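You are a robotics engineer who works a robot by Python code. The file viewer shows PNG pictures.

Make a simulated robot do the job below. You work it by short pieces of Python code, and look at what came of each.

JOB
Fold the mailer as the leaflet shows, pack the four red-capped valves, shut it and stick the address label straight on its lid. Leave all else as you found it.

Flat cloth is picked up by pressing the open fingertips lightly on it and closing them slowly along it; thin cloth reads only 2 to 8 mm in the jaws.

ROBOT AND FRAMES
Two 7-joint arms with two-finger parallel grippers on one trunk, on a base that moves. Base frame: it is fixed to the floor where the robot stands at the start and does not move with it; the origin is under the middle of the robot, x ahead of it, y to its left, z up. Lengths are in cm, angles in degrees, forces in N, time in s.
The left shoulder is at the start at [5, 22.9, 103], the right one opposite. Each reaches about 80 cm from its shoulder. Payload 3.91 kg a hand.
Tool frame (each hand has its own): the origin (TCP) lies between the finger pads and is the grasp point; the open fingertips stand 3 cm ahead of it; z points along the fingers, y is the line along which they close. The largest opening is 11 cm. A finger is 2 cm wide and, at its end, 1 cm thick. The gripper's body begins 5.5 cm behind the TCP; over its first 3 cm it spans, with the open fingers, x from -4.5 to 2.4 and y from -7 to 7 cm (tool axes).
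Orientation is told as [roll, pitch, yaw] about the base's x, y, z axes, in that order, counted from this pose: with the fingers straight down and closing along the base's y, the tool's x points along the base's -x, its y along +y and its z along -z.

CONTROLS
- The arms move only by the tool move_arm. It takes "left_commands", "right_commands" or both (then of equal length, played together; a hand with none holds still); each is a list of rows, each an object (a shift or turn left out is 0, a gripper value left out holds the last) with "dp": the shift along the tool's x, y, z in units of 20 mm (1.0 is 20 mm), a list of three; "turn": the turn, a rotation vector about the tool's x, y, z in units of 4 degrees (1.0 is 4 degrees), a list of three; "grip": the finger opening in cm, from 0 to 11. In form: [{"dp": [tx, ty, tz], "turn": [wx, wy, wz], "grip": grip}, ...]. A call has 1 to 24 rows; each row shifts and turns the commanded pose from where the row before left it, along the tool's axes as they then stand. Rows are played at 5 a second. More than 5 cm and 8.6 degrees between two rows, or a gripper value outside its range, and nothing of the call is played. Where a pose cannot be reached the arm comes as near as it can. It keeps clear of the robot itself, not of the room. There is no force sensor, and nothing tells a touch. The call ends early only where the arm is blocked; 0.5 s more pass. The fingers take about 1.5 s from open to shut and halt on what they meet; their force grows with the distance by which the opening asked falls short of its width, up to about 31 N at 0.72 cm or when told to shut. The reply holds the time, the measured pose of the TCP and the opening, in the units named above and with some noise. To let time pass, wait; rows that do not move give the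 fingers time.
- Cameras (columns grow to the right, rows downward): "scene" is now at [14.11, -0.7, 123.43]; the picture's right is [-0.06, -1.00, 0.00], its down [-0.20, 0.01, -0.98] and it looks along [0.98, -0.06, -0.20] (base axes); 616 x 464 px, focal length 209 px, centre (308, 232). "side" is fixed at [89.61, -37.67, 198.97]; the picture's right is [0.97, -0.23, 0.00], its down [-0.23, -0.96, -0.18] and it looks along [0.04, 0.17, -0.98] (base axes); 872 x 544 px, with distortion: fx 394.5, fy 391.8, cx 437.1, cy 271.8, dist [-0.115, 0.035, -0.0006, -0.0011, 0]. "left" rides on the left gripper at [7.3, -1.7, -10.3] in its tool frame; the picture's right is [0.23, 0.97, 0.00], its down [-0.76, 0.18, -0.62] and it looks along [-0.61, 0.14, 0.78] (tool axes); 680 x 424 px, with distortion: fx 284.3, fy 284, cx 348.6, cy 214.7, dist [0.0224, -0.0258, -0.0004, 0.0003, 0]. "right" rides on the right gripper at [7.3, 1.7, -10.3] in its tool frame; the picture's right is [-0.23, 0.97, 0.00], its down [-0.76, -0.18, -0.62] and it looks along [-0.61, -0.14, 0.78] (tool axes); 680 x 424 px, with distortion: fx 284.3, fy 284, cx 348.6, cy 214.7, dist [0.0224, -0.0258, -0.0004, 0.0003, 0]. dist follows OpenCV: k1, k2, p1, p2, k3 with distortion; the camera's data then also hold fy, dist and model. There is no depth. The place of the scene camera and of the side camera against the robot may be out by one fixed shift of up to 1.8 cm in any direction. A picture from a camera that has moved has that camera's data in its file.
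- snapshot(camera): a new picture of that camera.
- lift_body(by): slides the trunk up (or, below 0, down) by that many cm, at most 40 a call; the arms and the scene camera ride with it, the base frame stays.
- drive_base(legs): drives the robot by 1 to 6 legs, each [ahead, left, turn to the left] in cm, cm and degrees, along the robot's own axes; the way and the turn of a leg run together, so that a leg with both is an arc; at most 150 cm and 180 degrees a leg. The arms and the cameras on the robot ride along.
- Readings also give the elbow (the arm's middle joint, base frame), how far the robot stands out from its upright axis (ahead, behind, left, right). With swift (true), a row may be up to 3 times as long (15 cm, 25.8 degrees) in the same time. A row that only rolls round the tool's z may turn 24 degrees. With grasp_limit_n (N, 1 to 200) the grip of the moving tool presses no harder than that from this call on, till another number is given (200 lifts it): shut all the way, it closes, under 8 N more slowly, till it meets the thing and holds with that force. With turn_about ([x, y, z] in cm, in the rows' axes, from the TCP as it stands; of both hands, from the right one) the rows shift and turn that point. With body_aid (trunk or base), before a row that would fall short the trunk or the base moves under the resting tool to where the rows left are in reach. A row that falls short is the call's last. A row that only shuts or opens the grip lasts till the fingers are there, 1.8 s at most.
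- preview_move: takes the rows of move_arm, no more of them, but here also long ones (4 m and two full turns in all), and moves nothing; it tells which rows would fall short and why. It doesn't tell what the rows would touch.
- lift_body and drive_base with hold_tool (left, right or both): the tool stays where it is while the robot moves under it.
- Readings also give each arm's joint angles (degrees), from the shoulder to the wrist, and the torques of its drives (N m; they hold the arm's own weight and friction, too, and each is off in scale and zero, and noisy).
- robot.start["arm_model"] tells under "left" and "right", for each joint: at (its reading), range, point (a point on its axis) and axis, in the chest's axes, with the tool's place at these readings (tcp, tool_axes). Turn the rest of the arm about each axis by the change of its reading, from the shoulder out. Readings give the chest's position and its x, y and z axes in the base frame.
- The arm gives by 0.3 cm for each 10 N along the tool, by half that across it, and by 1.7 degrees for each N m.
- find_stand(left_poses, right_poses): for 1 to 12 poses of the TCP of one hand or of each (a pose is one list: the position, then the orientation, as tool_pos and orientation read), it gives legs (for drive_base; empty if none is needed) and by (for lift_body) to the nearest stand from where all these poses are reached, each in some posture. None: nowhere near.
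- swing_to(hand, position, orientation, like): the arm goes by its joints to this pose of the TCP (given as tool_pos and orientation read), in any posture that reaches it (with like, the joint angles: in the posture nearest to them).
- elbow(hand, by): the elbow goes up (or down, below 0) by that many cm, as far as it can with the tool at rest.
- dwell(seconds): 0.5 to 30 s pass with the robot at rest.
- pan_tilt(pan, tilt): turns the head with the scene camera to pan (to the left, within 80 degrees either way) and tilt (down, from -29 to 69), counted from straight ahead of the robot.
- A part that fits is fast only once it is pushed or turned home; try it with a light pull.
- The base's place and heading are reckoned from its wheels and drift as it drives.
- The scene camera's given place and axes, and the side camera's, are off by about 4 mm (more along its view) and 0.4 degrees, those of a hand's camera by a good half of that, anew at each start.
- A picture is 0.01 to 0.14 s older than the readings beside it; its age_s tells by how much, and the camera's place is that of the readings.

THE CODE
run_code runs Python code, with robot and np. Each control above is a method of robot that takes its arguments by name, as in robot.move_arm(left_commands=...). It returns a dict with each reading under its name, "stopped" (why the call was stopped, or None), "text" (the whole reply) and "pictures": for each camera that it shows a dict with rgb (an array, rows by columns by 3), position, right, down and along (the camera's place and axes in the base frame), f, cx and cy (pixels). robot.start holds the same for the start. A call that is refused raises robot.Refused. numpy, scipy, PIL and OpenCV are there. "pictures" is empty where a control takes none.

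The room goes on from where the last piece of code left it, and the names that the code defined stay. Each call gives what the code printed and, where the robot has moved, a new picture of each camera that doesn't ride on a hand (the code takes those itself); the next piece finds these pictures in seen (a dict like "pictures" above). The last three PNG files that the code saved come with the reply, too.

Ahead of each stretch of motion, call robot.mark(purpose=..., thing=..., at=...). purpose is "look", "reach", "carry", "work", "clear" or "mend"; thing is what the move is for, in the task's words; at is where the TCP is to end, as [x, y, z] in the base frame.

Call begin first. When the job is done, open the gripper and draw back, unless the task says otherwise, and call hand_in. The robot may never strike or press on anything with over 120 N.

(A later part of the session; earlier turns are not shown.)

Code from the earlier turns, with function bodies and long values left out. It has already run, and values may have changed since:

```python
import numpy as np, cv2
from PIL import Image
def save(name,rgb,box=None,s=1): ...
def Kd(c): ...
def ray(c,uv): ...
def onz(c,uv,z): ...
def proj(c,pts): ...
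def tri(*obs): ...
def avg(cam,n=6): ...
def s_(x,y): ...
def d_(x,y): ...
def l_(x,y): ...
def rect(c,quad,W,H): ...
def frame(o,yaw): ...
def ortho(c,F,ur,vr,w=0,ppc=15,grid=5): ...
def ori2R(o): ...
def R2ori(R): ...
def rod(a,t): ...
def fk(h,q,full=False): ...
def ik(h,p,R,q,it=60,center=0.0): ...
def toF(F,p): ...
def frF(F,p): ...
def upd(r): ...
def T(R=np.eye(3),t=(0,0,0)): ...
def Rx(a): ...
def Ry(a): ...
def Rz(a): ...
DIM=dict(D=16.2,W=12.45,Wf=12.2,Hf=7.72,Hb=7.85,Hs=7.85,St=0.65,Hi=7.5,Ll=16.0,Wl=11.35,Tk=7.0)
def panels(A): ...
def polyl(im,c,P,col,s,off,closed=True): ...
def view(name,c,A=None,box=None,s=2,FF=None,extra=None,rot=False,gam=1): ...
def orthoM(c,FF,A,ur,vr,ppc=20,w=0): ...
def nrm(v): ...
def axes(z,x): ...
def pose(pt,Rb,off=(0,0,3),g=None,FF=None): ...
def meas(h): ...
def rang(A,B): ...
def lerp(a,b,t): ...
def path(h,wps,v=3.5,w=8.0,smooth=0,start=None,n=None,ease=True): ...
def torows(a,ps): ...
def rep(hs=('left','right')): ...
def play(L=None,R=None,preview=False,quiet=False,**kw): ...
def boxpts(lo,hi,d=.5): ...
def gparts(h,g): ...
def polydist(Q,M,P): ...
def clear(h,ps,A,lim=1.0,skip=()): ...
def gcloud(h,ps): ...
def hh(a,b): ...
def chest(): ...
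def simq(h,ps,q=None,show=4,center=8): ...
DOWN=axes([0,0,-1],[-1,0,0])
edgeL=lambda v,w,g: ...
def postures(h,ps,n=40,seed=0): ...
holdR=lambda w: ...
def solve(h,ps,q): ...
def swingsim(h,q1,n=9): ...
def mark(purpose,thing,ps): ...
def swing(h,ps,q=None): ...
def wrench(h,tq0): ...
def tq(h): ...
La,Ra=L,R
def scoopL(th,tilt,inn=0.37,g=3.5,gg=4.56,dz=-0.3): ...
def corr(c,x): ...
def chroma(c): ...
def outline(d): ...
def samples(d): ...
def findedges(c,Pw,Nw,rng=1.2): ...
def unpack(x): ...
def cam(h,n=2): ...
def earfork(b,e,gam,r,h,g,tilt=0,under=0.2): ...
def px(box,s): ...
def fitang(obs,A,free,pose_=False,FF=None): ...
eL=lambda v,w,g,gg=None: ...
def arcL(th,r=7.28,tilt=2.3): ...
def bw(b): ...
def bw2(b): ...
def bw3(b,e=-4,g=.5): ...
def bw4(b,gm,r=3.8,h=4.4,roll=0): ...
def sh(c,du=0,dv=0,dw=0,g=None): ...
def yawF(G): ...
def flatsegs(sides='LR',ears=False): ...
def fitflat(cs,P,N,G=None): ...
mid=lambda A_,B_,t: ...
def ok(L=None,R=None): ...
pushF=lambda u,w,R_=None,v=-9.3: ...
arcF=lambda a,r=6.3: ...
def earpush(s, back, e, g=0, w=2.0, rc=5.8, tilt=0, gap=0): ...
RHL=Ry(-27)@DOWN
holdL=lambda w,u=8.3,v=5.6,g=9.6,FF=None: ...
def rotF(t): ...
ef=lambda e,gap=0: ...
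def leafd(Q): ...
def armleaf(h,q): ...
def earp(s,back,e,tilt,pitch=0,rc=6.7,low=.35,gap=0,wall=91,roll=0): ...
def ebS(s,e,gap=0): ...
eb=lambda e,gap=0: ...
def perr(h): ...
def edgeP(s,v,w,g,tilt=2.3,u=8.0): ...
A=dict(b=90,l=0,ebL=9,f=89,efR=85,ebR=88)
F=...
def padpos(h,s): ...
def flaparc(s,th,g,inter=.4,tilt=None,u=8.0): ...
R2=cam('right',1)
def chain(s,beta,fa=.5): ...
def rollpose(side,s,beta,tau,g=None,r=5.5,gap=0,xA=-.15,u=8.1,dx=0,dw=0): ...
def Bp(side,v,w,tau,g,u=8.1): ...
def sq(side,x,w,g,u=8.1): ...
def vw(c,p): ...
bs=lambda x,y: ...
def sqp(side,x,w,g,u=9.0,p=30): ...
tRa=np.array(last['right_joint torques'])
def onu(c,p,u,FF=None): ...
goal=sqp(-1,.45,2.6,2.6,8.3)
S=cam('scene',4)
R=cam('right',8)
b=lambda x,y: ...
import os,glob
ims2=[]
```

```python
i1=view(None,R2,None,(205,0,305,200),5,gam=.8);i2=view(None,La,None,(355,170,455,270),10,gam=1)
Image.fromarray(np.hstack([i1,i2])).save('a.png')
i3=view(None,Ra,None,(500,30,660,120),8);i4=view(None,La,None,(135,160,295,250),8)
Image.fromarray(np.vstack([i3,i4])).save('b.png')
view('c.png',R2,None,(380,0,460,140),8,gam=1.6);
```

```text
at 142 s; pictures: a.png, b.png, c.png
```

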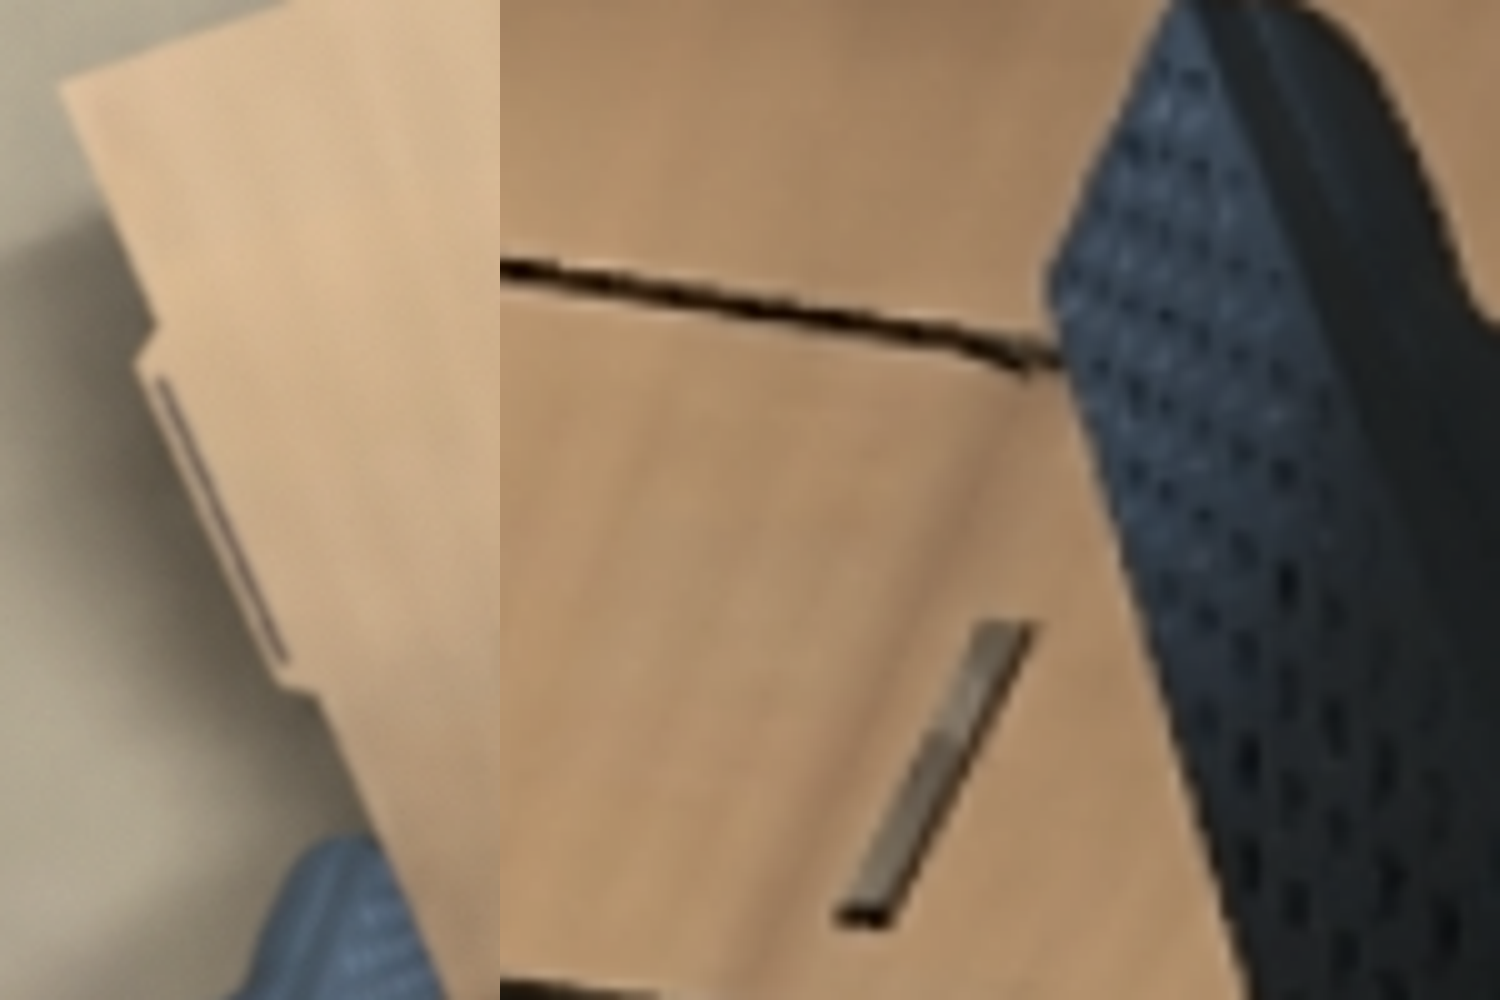

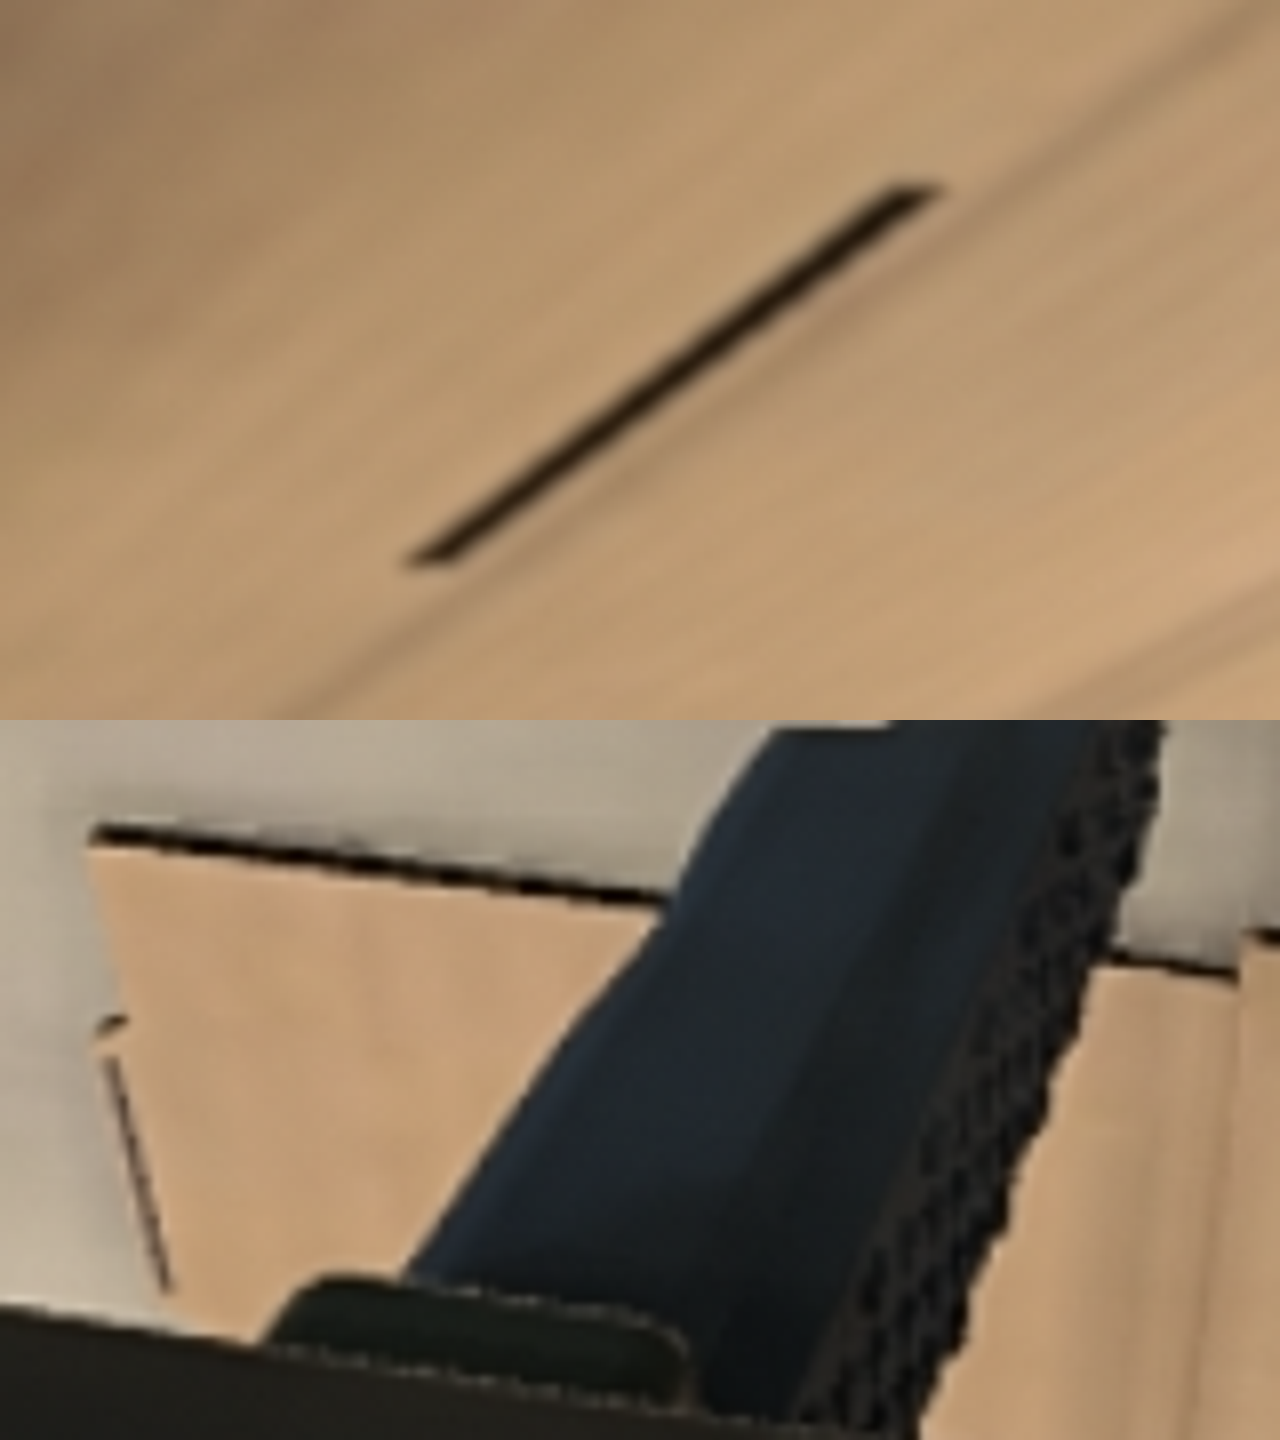

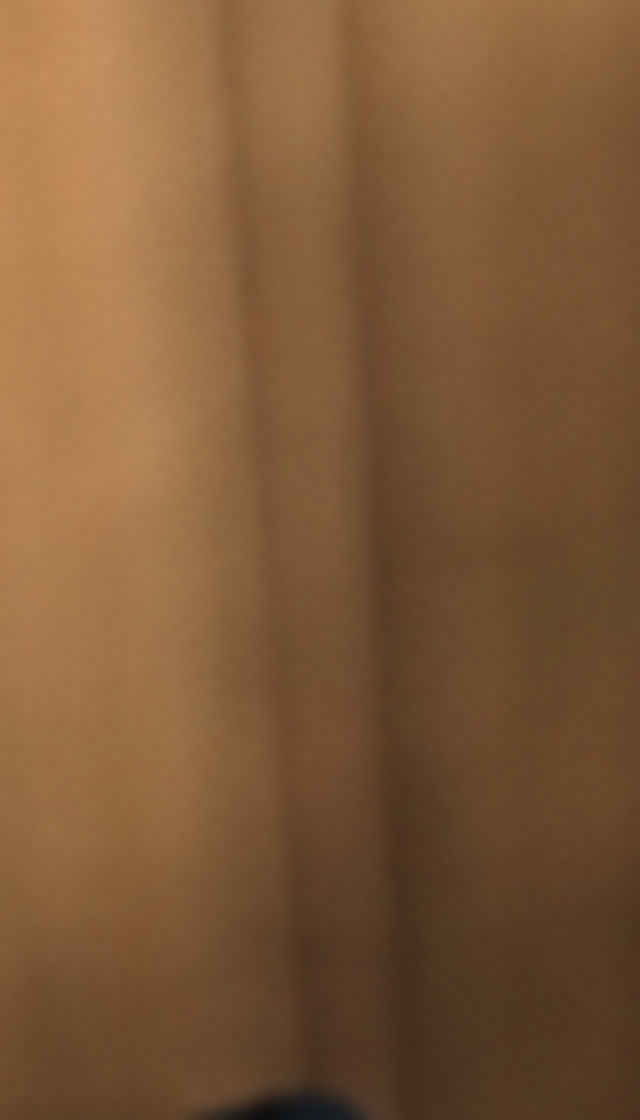

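```python
def onw(c,p,w=0,FF=None):
    FF=FF or F;o,d=ray(c,np.array(p,float));o=toF(FF,o);d=FF[1].T@d;return o+d*(w-o[2])/d[2]
def pdist(P,a,b):
    d=(b-a)[:2];d/=np.linalg.norm(d);q=(P-a)[:2];return q[0]*d[1]-q[1]*d[0],q@d
b=lambda x,y:(355+(x-500)/10-.5,170+y/10-.5)
a0,a1=onw(La,b(1005,410)),onw(La,b(752,965))
for k,p in {'s0':(978,622),'s1':(1042,622),'s2':(832,925),'s3':(893,928)}.items(): print(k,pdist(onw(La,b(*p)),a0,a1))
b=lambda x,y:(500+x/8-.5,30+y/8-.5)
a0,a1=onw(Ra,b(1240,15)),onw(Ra,b(300,710))
for k,p in {'s0':(893,182),'s1':(950,187),'s2':(400,566),'s3':(452,567)}.items(): print(k,pdist(onw(Ra,b(*p)),a0,a1))
b=lambda x,y:(380+x/8-.5,y/8-.5)
for p in [(225,50),(348,50),(275,700),(385,700),(312,1060),(403,1060)]: print(onw(R2,b(*p),.05))
b=lambda x,y:(135+x/8-.5,160+(y-720)/8-.5)
P=[onw(La,b(*p)) for p in [(88,848),(127,1025),(95,1040),(112,1060),(168,1290),(1238,985),(1195,1420),(1125,1000),(1100,1400)]]
for q in P: print(q,pdist(q,P[5],P[6]))
```

```text
s0 (np.float64(-0.5181580949870963), np.float64(1.9527892392154034))
s1 (np.float64(-0.9952529257929602), np.float64(1.8704497147215542))
s2 (np.float64(-0.5044957504210612), np.float64(5.370888987610364))
s3 (np.float64(-1.0165846647373473), np.float64(5.326801005437))
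s0 (np.float64(0.8612314665593731), np.float64(1.2907370721335125))
s1 (np.float64(0.42956979074720053), np.float64(1.289301961486576))
s2 (np.float64(0.8186349135714328), np.float64(4.630998082483155))
s3 (np.float64(0.37417524779114747), np.float64(4.641166747927718))
[  2.02 -20.77   0.05]
[  2.17 -20.14   0.05]
[  5.39 -20.8    0.05]
[  5.54 -20.13   0.05]
[  7.8  -20.74   0.05]
[  7.94 -20.14   0.05]
[18.21 23.62  0.  ] (np.float64(8.306249811794148), np.float64(0.13731105685254322))
[16.58 23.72  0.  ] (np.float64(8.36977391616068), np.float64(1.776608264534745))
[16.39 23.99  0.  ] (np.float64(8.634899195649163), np.float64(1.9667902146767628))
[16.2  23.91  0.  ] (np.float64(8.55134785291588), np.float64(2.1512857049014182))
[13.71 24.03 -0.  ] (np.float64(8.621615666930843), np.float64(4.6507461479843375))
[18.19 15.32  0.  ] (np.float64(0.0), np.float64(0.0))
[13.16 15.42 -0.  ] (np.float64(0.0), np.float64(5.029022985967692))
[17.91 16.19  0.  ] (np.float64(0.8671732629738852), np.float64(0.29250209476725475))
[13.32 16.28  0.  ] (np.float64(0.8706363665846446), np.float64(4.8852650386031895))
at 142 s; pictures: none, as the robot has not moved
```

```python
goal=sqp(-1,.25,1.9,.5,8.3);mark('mend','right side wall: bring the tabs over their slots',goal)
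ims=[]
for g in (1.0,.5):
    goal=sqp(-1,.25,1.9,g,8.3)
    play(None,path('right',[goal],v=.5,ease=False)+[goal],quiet=True);rep(['right']);print(wrench('right',tRa),padpos('right',1),padpos('right',-1))
    R=cam('right',5);ims.append(view(None,R,None,(210,60,430,290),4,gam=.7,rot=True))
Image.fromarray(np.hstack(ims)).save('a.png')
print(toF(F,R['position']))
view('b.png',R,None,(300,100,400,220),9,gam=.6,rot=True,extra=[frF(F,np.array([[u,-12.45+x,0] for u,x in[(10.8,.43),(14.2,.43),(14.2,.92),(10.8,.92)]]))]);
```

```text
right tip [  9.18 -12.1    2.38] err [ 0.01  0.1  -0.03] rot [-0.   -0.1  -0.08] gap 0.97 /1.00 q [  93.   26. -116.  115. -130.   68.  -80.] tq [11.64 -0.36  4.52 -0.06 -0.33  0.03  0.09]
[ 0.7   0.72 -1.62] [  9.18 -11.61   2.38] [  9.18 -12.58   2.38]
right tip [  9.19 -12.12   2.35] err [ 0.02  0.09 -0.06] rot [-0.09 -0.1  -0.13] gap 0.89 /0.50 q [  93.   26. -116.  114. -130.   68.  -80.] tq [12.72 -0.77  5.58 -0.24 -0.63 -0.34  0.05]
[ 1.68  2.52 -0.44] [  9.19 -11.67   2.35] [  9.19 -12.56   2.35]
[ -3.69 -10.21  10.32]
at 144 s; pictures: scene, side, a.png, b.png
```

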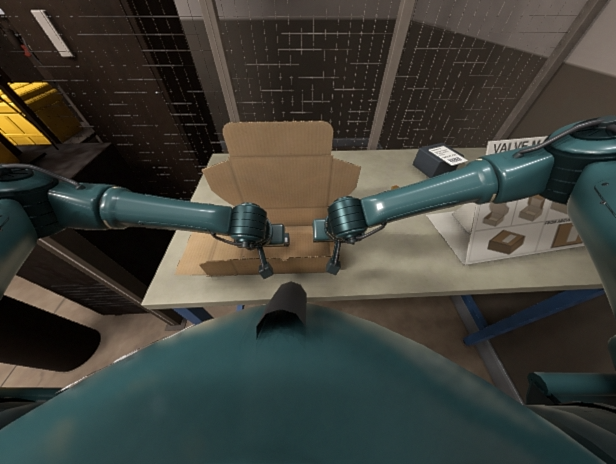

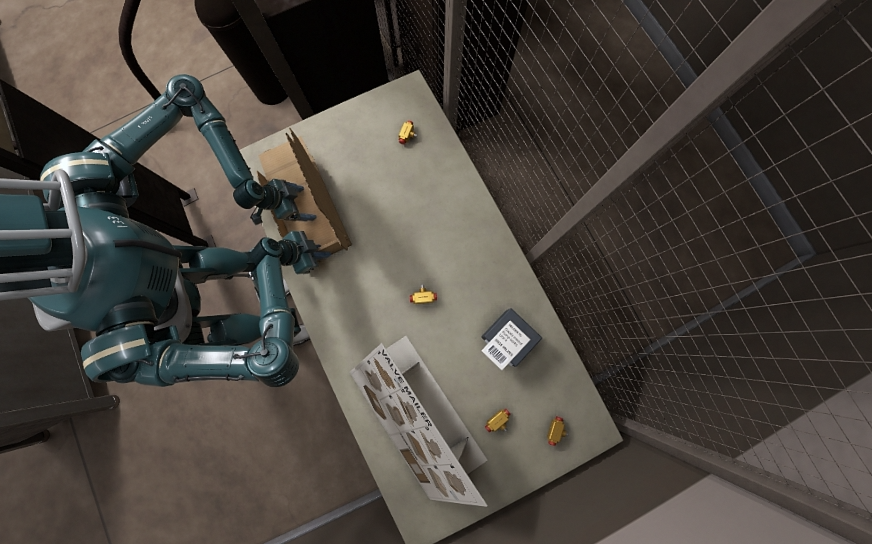

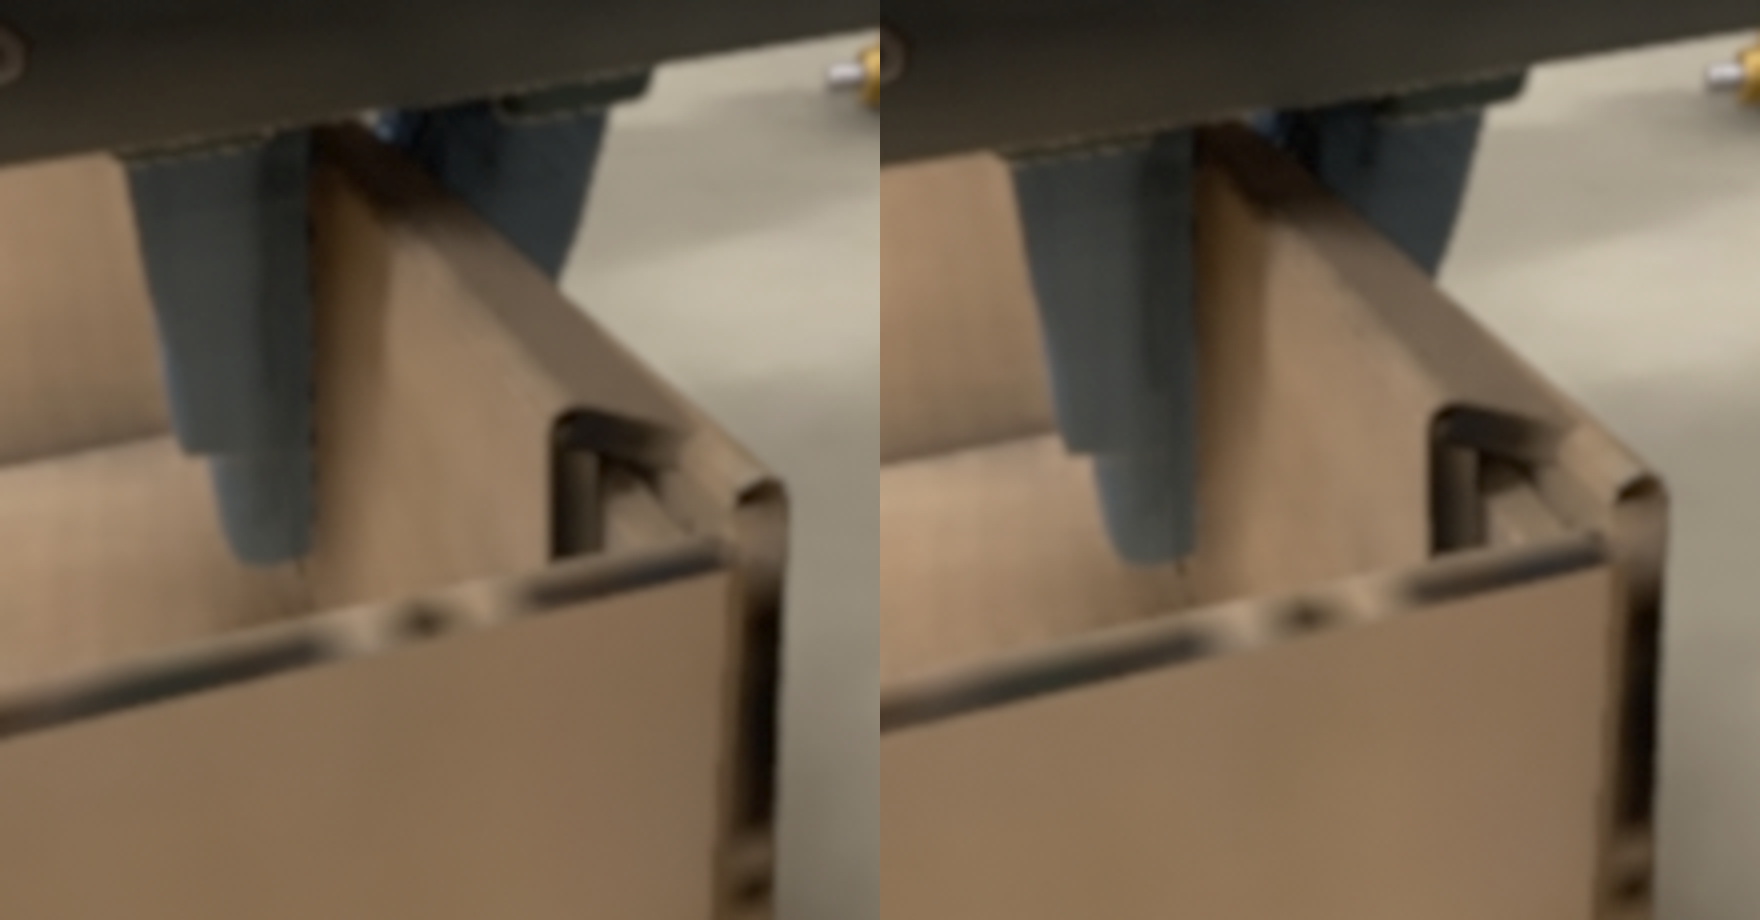

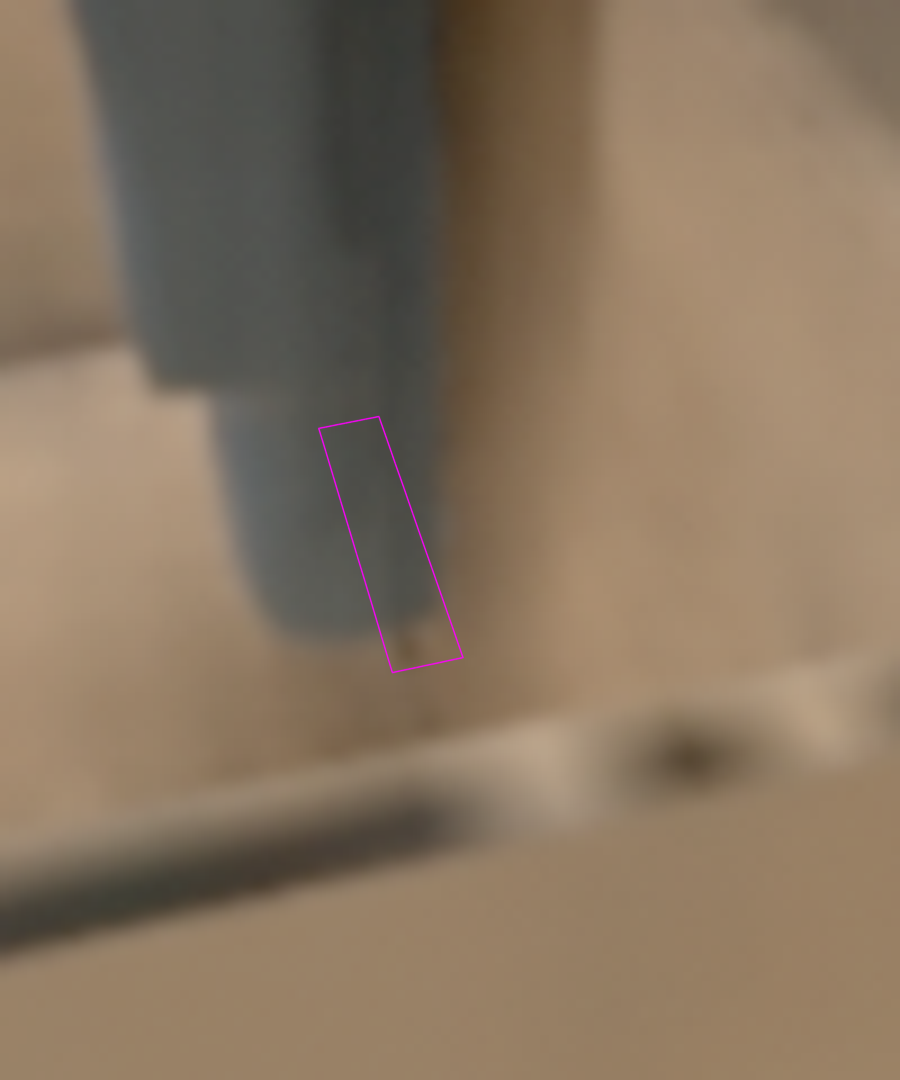

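```python
ims=[view(None,R,None,(200,130,320,250),4,gam=.7,rot=True)]
goal=sqp(-1,.25,-.3,.82,8.3);mark('work','right side wall: press the tabs into their slots',goal)
play(None,[sqp(-1,.25,1.9,.82,8.3)]+path('right',[goal],v=.45,start=sqp(-1,.25,1.9,.82,8.3)),quiet=True);rep(['right']);print(wrench('right',tRa),padpos('right',1),padpos('right',-1))
R=cam('right',5);ims.append(view(None,R,None,(200,160,320,280),4,gam=.7,rot=True))
Image.fromarray(np.hstack(ims)).save('a.png')
```

```text
right tip [  9.38 -12.11   1.6 ] err [0.19 0.1  1.38] rot [-0.26 -0.5  -0.03] gap 0.94 /0.82 q [  92.   26. -117.  114. -132.   68.  -80.] tq [ 0.28 -1.92 -3.28 -0.8   1.33 -1.48  0.17]
[  7.33   5.94 -32.49] [  9.38 -11.64   1.6 ] [  9.38 -12.58   1.6 ]
at 146 s; pictures: scene, side, a.png
```

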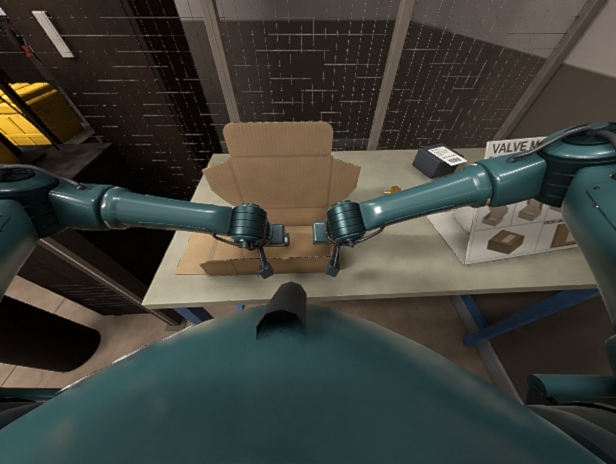

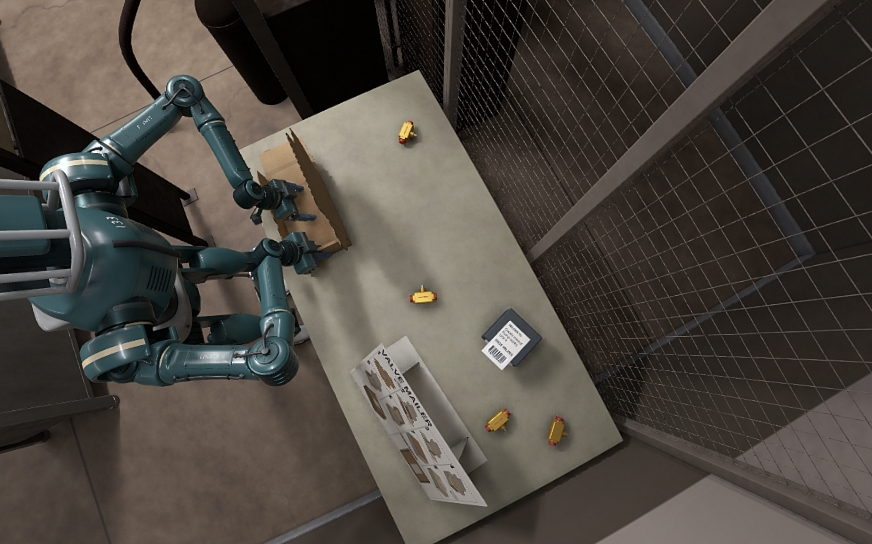

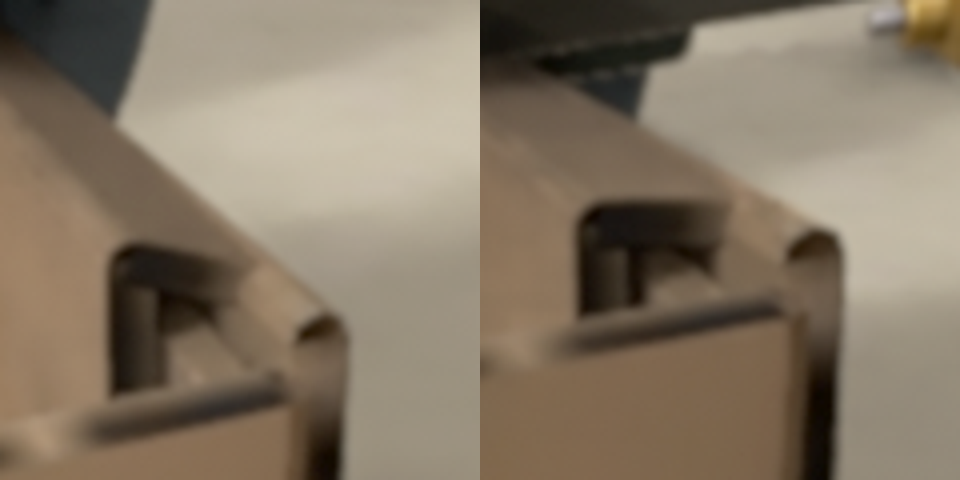

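```python
ims=ims[1:]
goal=sqp(-1,.30,-.3,2.2,8.3);mark('work','right side wall: press home and let go',sqp(-1,.45,2.6,2.8,8.3))
play(None,[goal,goal,goal],quiet=True);rep(['right']);print(wrench('right',tRa))
R=cam('right',3);ims.append(view(None,R,None,(200,160,320,280),4,gam=.7,rot=True))
goal=sqp(-1,.45,2.8,2.8,8.3)
play(None,path('right',[sqp(-1,.35,1.2,2.2,8.3),goal],v=.8),quiet=True);rep(['right'])
R=cam('right',4)
Image.fromarray(np.hstack(ims)).save('a.png');view('b.png',R,None,(150,60,450,300),4,gam=.8,rot=True);
```

```text
right tip [  8.95 -11.98   1.3 ] err [-0.15  0.13  1.13] rot [0.7  1.4  0.21] gap 2.21 /2.20 q [  92.   26. -116.  113. -130.   66.  -81.] tq [ 3.75 -0.57 -1.65 -0.98  0.02 -0.73  0.02]
[  8.61   4.12 -24.91]
right tip [  9.23 -11.89   3.13] err [ 0.05  0.1  -0.18] rot [ 0.17 -0.2   0.22] gap 2.79 /2.80 q [  94.   26. -115.  115. -130.   69.  -81.] tq [13.02  0.65  4.9   0.16 -0.48  0.17  0.09]
at 149 s; pictures: scene, side, a.png, b.png
```

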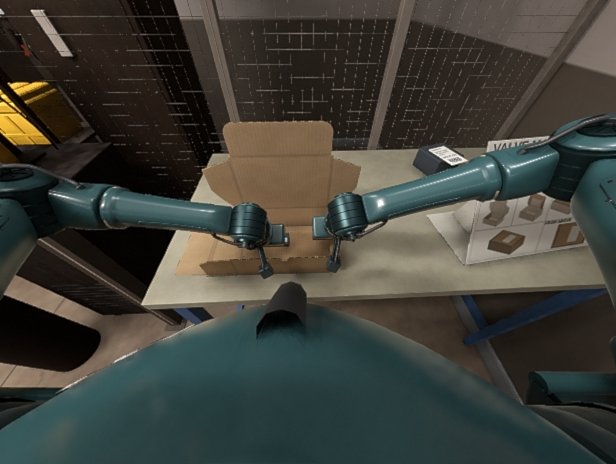

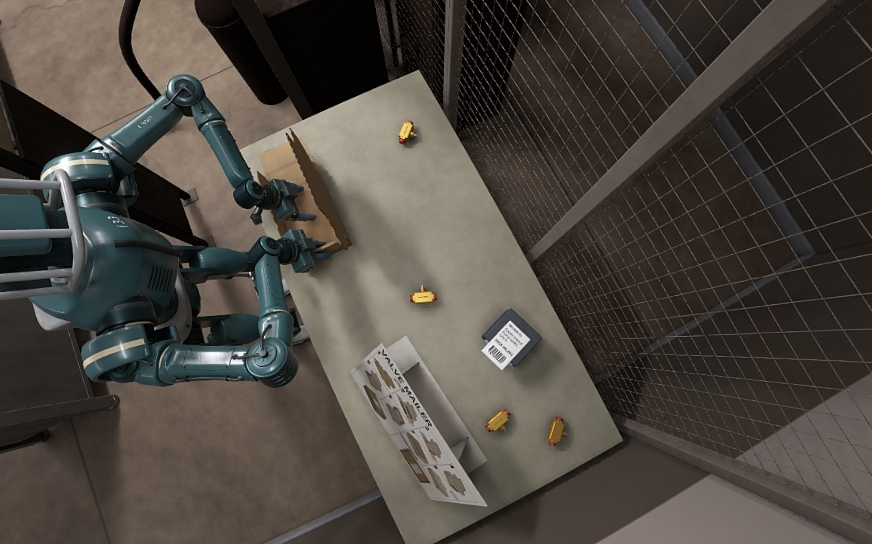

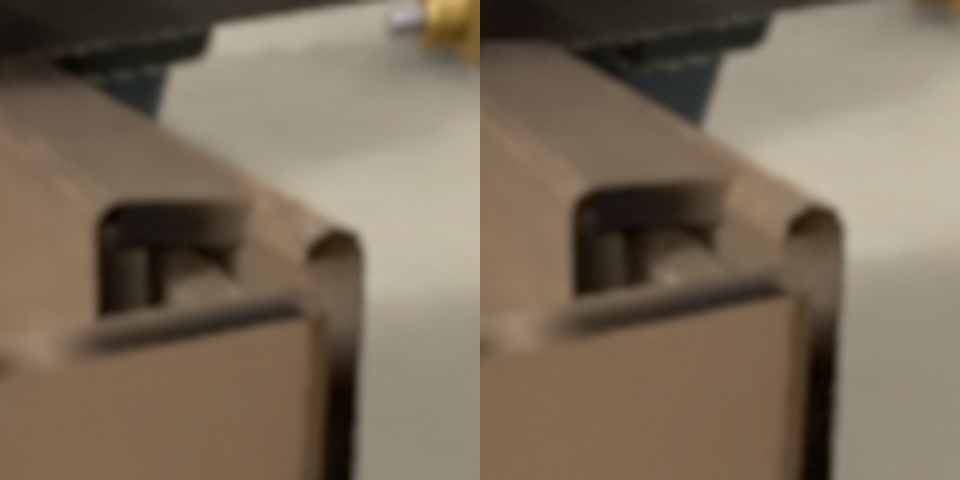

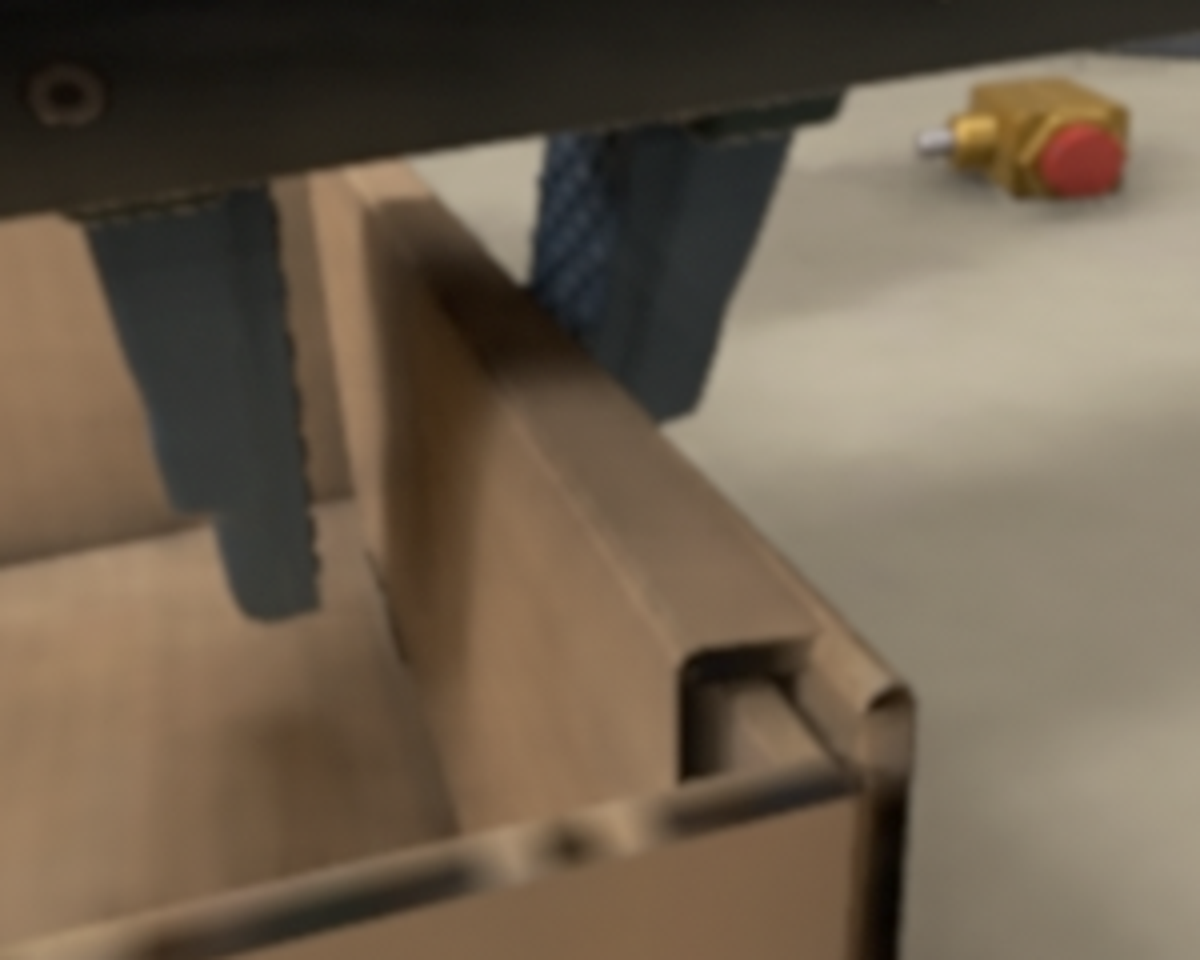

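```python
A.update(sR=90,aR=88,iR=92,efR=89,ebR=89)
DIM.update(Hs=7.85,Hi=7.66)
holdR=lambda w,u=8.3,v=-4.6,g=8.8,FF=None:pose([u,v,w],RHL,(1,0,3),g,FF)
efL=lambda e,gap=0:earp(1,0,e,tilt=np.interp(e,[0,60,120],[20,20,8]),rc=np.interp(e,[0,20,80,100],[6.2,6.7,6.7,6.2]),gap=gap,wall=89)
print(clear('right',holdR(0.),A,1.5))
for e in (0,30,60,90,112,136):
    ps=efL(e);print(e,toF(F,ps[0]+3*ps[1][:,2]),clear('left',ps,{**A,'efL':e},.8),hh(ps,holdR(0.)))
for e in (0,30,60,90,112,136):
    ps=ebS(1,e);print(e,toF(F,ps[0]+3*ps[1][:,2]),clear('left',ps,{**A,'efL':87,'ebL':e},.8),hh(ps,holdR(0.)))
st=efL(0,1.0)
Lp=path('left',[holdL(4,g=8),pose([7,8.5,10.5],Ry(-20)@Rx(-6)@DOWN,(0,0,3),5),pose([0,19.5,11],Ry(-5)@Rx(-16)@DOWN,(0,0,3),1),sh(st,-1.2,0.6,6),sh(st,-.3,0,1.2)],v=3.5,smooth=2)
Rp=path('right',[sqp(-1,.45,9.6,3.4,8.3),holdR(10.8,v=-8.5,g=5.5),holdR(9.5,v=-4.6,g=8),holdR(1.2)],v=3,smooth=2,n=len(Lp))
print(len(Lp),len(Rp));ok(Lp,Rp)
for i in range(max(len(Lp),len(Rp))):
    l=Lp[min(i,len(Lp)-1)];r=Rp[min(i,len(Rp)-1)];print(i,hh(l,r),clear('left',l,A,.8),clear('right',r,A,.6))
```

```text
{'tip+:table': 0.0, 'tip-:table': 0.0, 'fing-:aR': 1.3, 'fing-:iR': 1.3, 'body:aR': 1.3, 'body:iR': 1.3}
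0 [-1.3  18.42  0.69] {'tip+:table': 0.35, 'tip+:efL': 0.24, 'fing+:efL': 0.23, 'tip-:table': 0.69, 'tip-:efL': 0.24, 'fing-:efL': 0.19} 14.8
30 [ 2.15 18.99  0.69] {'tip+:table': 0.35, 'tip+:efL': 0.65, 'tip-:table': 0.69, 'tip-:efL': 0.18, 'fing-:efL': 0.41} 15.3
60 [ 4.76 16.68  0.69] {'tip+:table': 0.35, 'tip-:table': 0.69, 'tip-:efL': 0.18, 'fing-:efL': 0.64} 12.9
90 [ 6.45 13.35  0.59] {'tip+:table': 0.35, 'tip-:table': 0.59, 'tip-:efL': 0.18, 'fing-:efL': 0.42} 8.6
112 [ 6.68 11.08  0.52] {'tip+:table': 0.35, 'tip-:table': 0.52, 'tip-:efL': 0.18, 'fing-:efL': 0.21} 5.6
136 [5.44 8.86 0.49] {'tip+:table': 0.35, 'tip-:table': 0.49, 'tip-:efL': 0.2, 'fing-:efL': 0.18} 3.1
0 [17.58 18.38  1.08] {'tip+:table': 0.35, 'tip+:ebL': 0.18, 'fing+:ebL': 0.47, 'tip-:ebL': 0.4, 'fing-:ebL': 0.47} 18.0
30 [14.02 18.72  1.03] {'tip+:table': 0.35, 'tip+:ebL': 0.47, 'tip-:ebL': 0.18} 17.2
60 [12.06 16.27  0.93] {'tip+:table': 0.35, 'tip-:ebL': 0.18} 14.3
90 [11.27 13.33  0.81] {'tip+:table': 0.35, 'tip-:table': 0.66, 'tip-:ebL': 0.18, 'fing-:ebL': 0.63} 9.2
112 [10.44 11.44  0.68] {'tip+:table': 0.35, 'tip-:table': 0.52, 'tip-:ebL': 0.18, 'fing-:ebL': 0.37} 6.0
136 [10.95  9.    0.68] {'tip+:table': 0.35, 'tip-:table': 0.52, 'tip-:ebL': 0.18, 'fing-:ebL': 0.5} 3.6
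12 12
every row is in reach
0 6.0 {'tip+:table': 0.65, 'tip-:table': 0.65} {}
1 6.6 {} {}
2 7.7 {} {}
3 8.5 {} {}
4 9.7 {} {}
5 11.1 {} {}
6 12.6 {} {}
7 14.5 {} {}
8 15.4 {} {}
9 15.3 {} {}
10 15.0 {} {}
11 14.9 {} {}
at 149 s; pictures: scene, side
```

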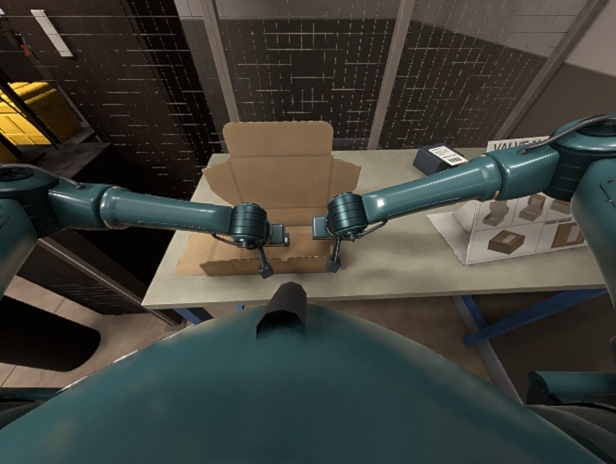

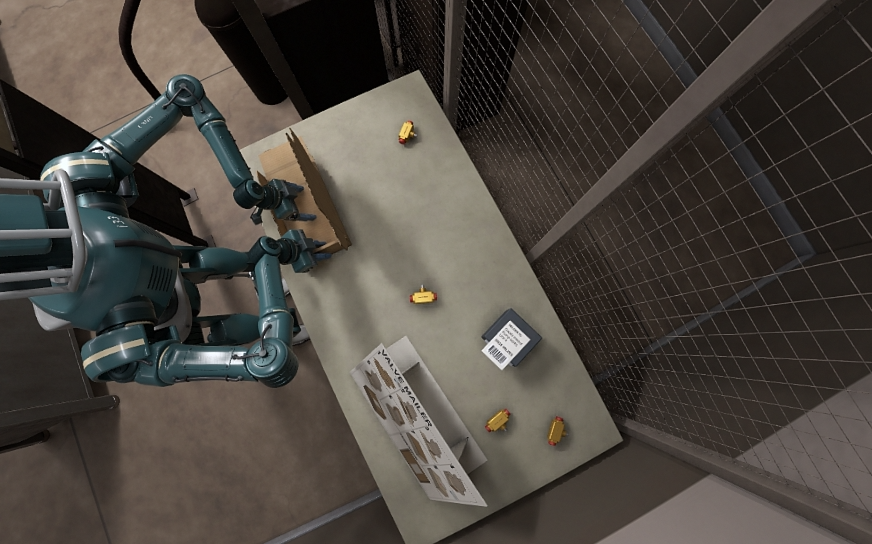

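```python
Rp=path('right',[sqp(-1,.45,9.6,3.4,8.3),holdR(10.8,v=-8.5,g=5.5),holdR(9.5,v=-4.6,g=8),holdR(1.0)],v=3,smooth=2)+[holdR(.3),holdR(-.4),holdR(-1.0)]
Lp=path('left',[holdL(4,g=8),pose([7,8.5,10.5],Ry(-20)@Rx(-6)@DOWN,(0,0,3),5),pose([0,19.5,11],Ry(-5)@Rx(-16)@DOWN,(0,0,3),1),sh(st,-1.2,0.6,6),sh(st,-.3,0,1.2)],v=3.5,smooth=2,n=len(Rp))
mark('reach','left front ear',Lp[-1])
play(Lp,Rp);print(wrench('right',tRa))
L=cam('left',3);S=cam('scene',4);D=cam('side',4)
view('a.png',L,A,None,2);view('b.png',S,A,(160,110,400,300),5);view('c.png',D,A,(230,110,370,280),6);
```

```text
t 152.2 rows 13 chest z 118.66
left tip [-2.38 18.42  1.74] err [ 0.22 -0.   -0.15] rot [ 0.   -0.1   0.02] gap 0.0 /0.00 q [  78.   74. -100.  125.  -93.   58. -130.] tq [8.04 0.26 6.22 0.23 0.53 0.   0.03]
right tip [ 9.43 -4.47  0.41] err [0.21 0.13 0.95] rot [-0.   -0.6  -0.08] gap 8.84 /8.80 q [  90.   12. -115.  103. -126.   69.  -78.] tq [ 4.62 -0.1  -1.19 -0.33  1.02 -0.88  0.04]
[  3.45   3.06 -22.3 ]
at 152 s; pictures: scene, side, a.png, b.png, c.png
```

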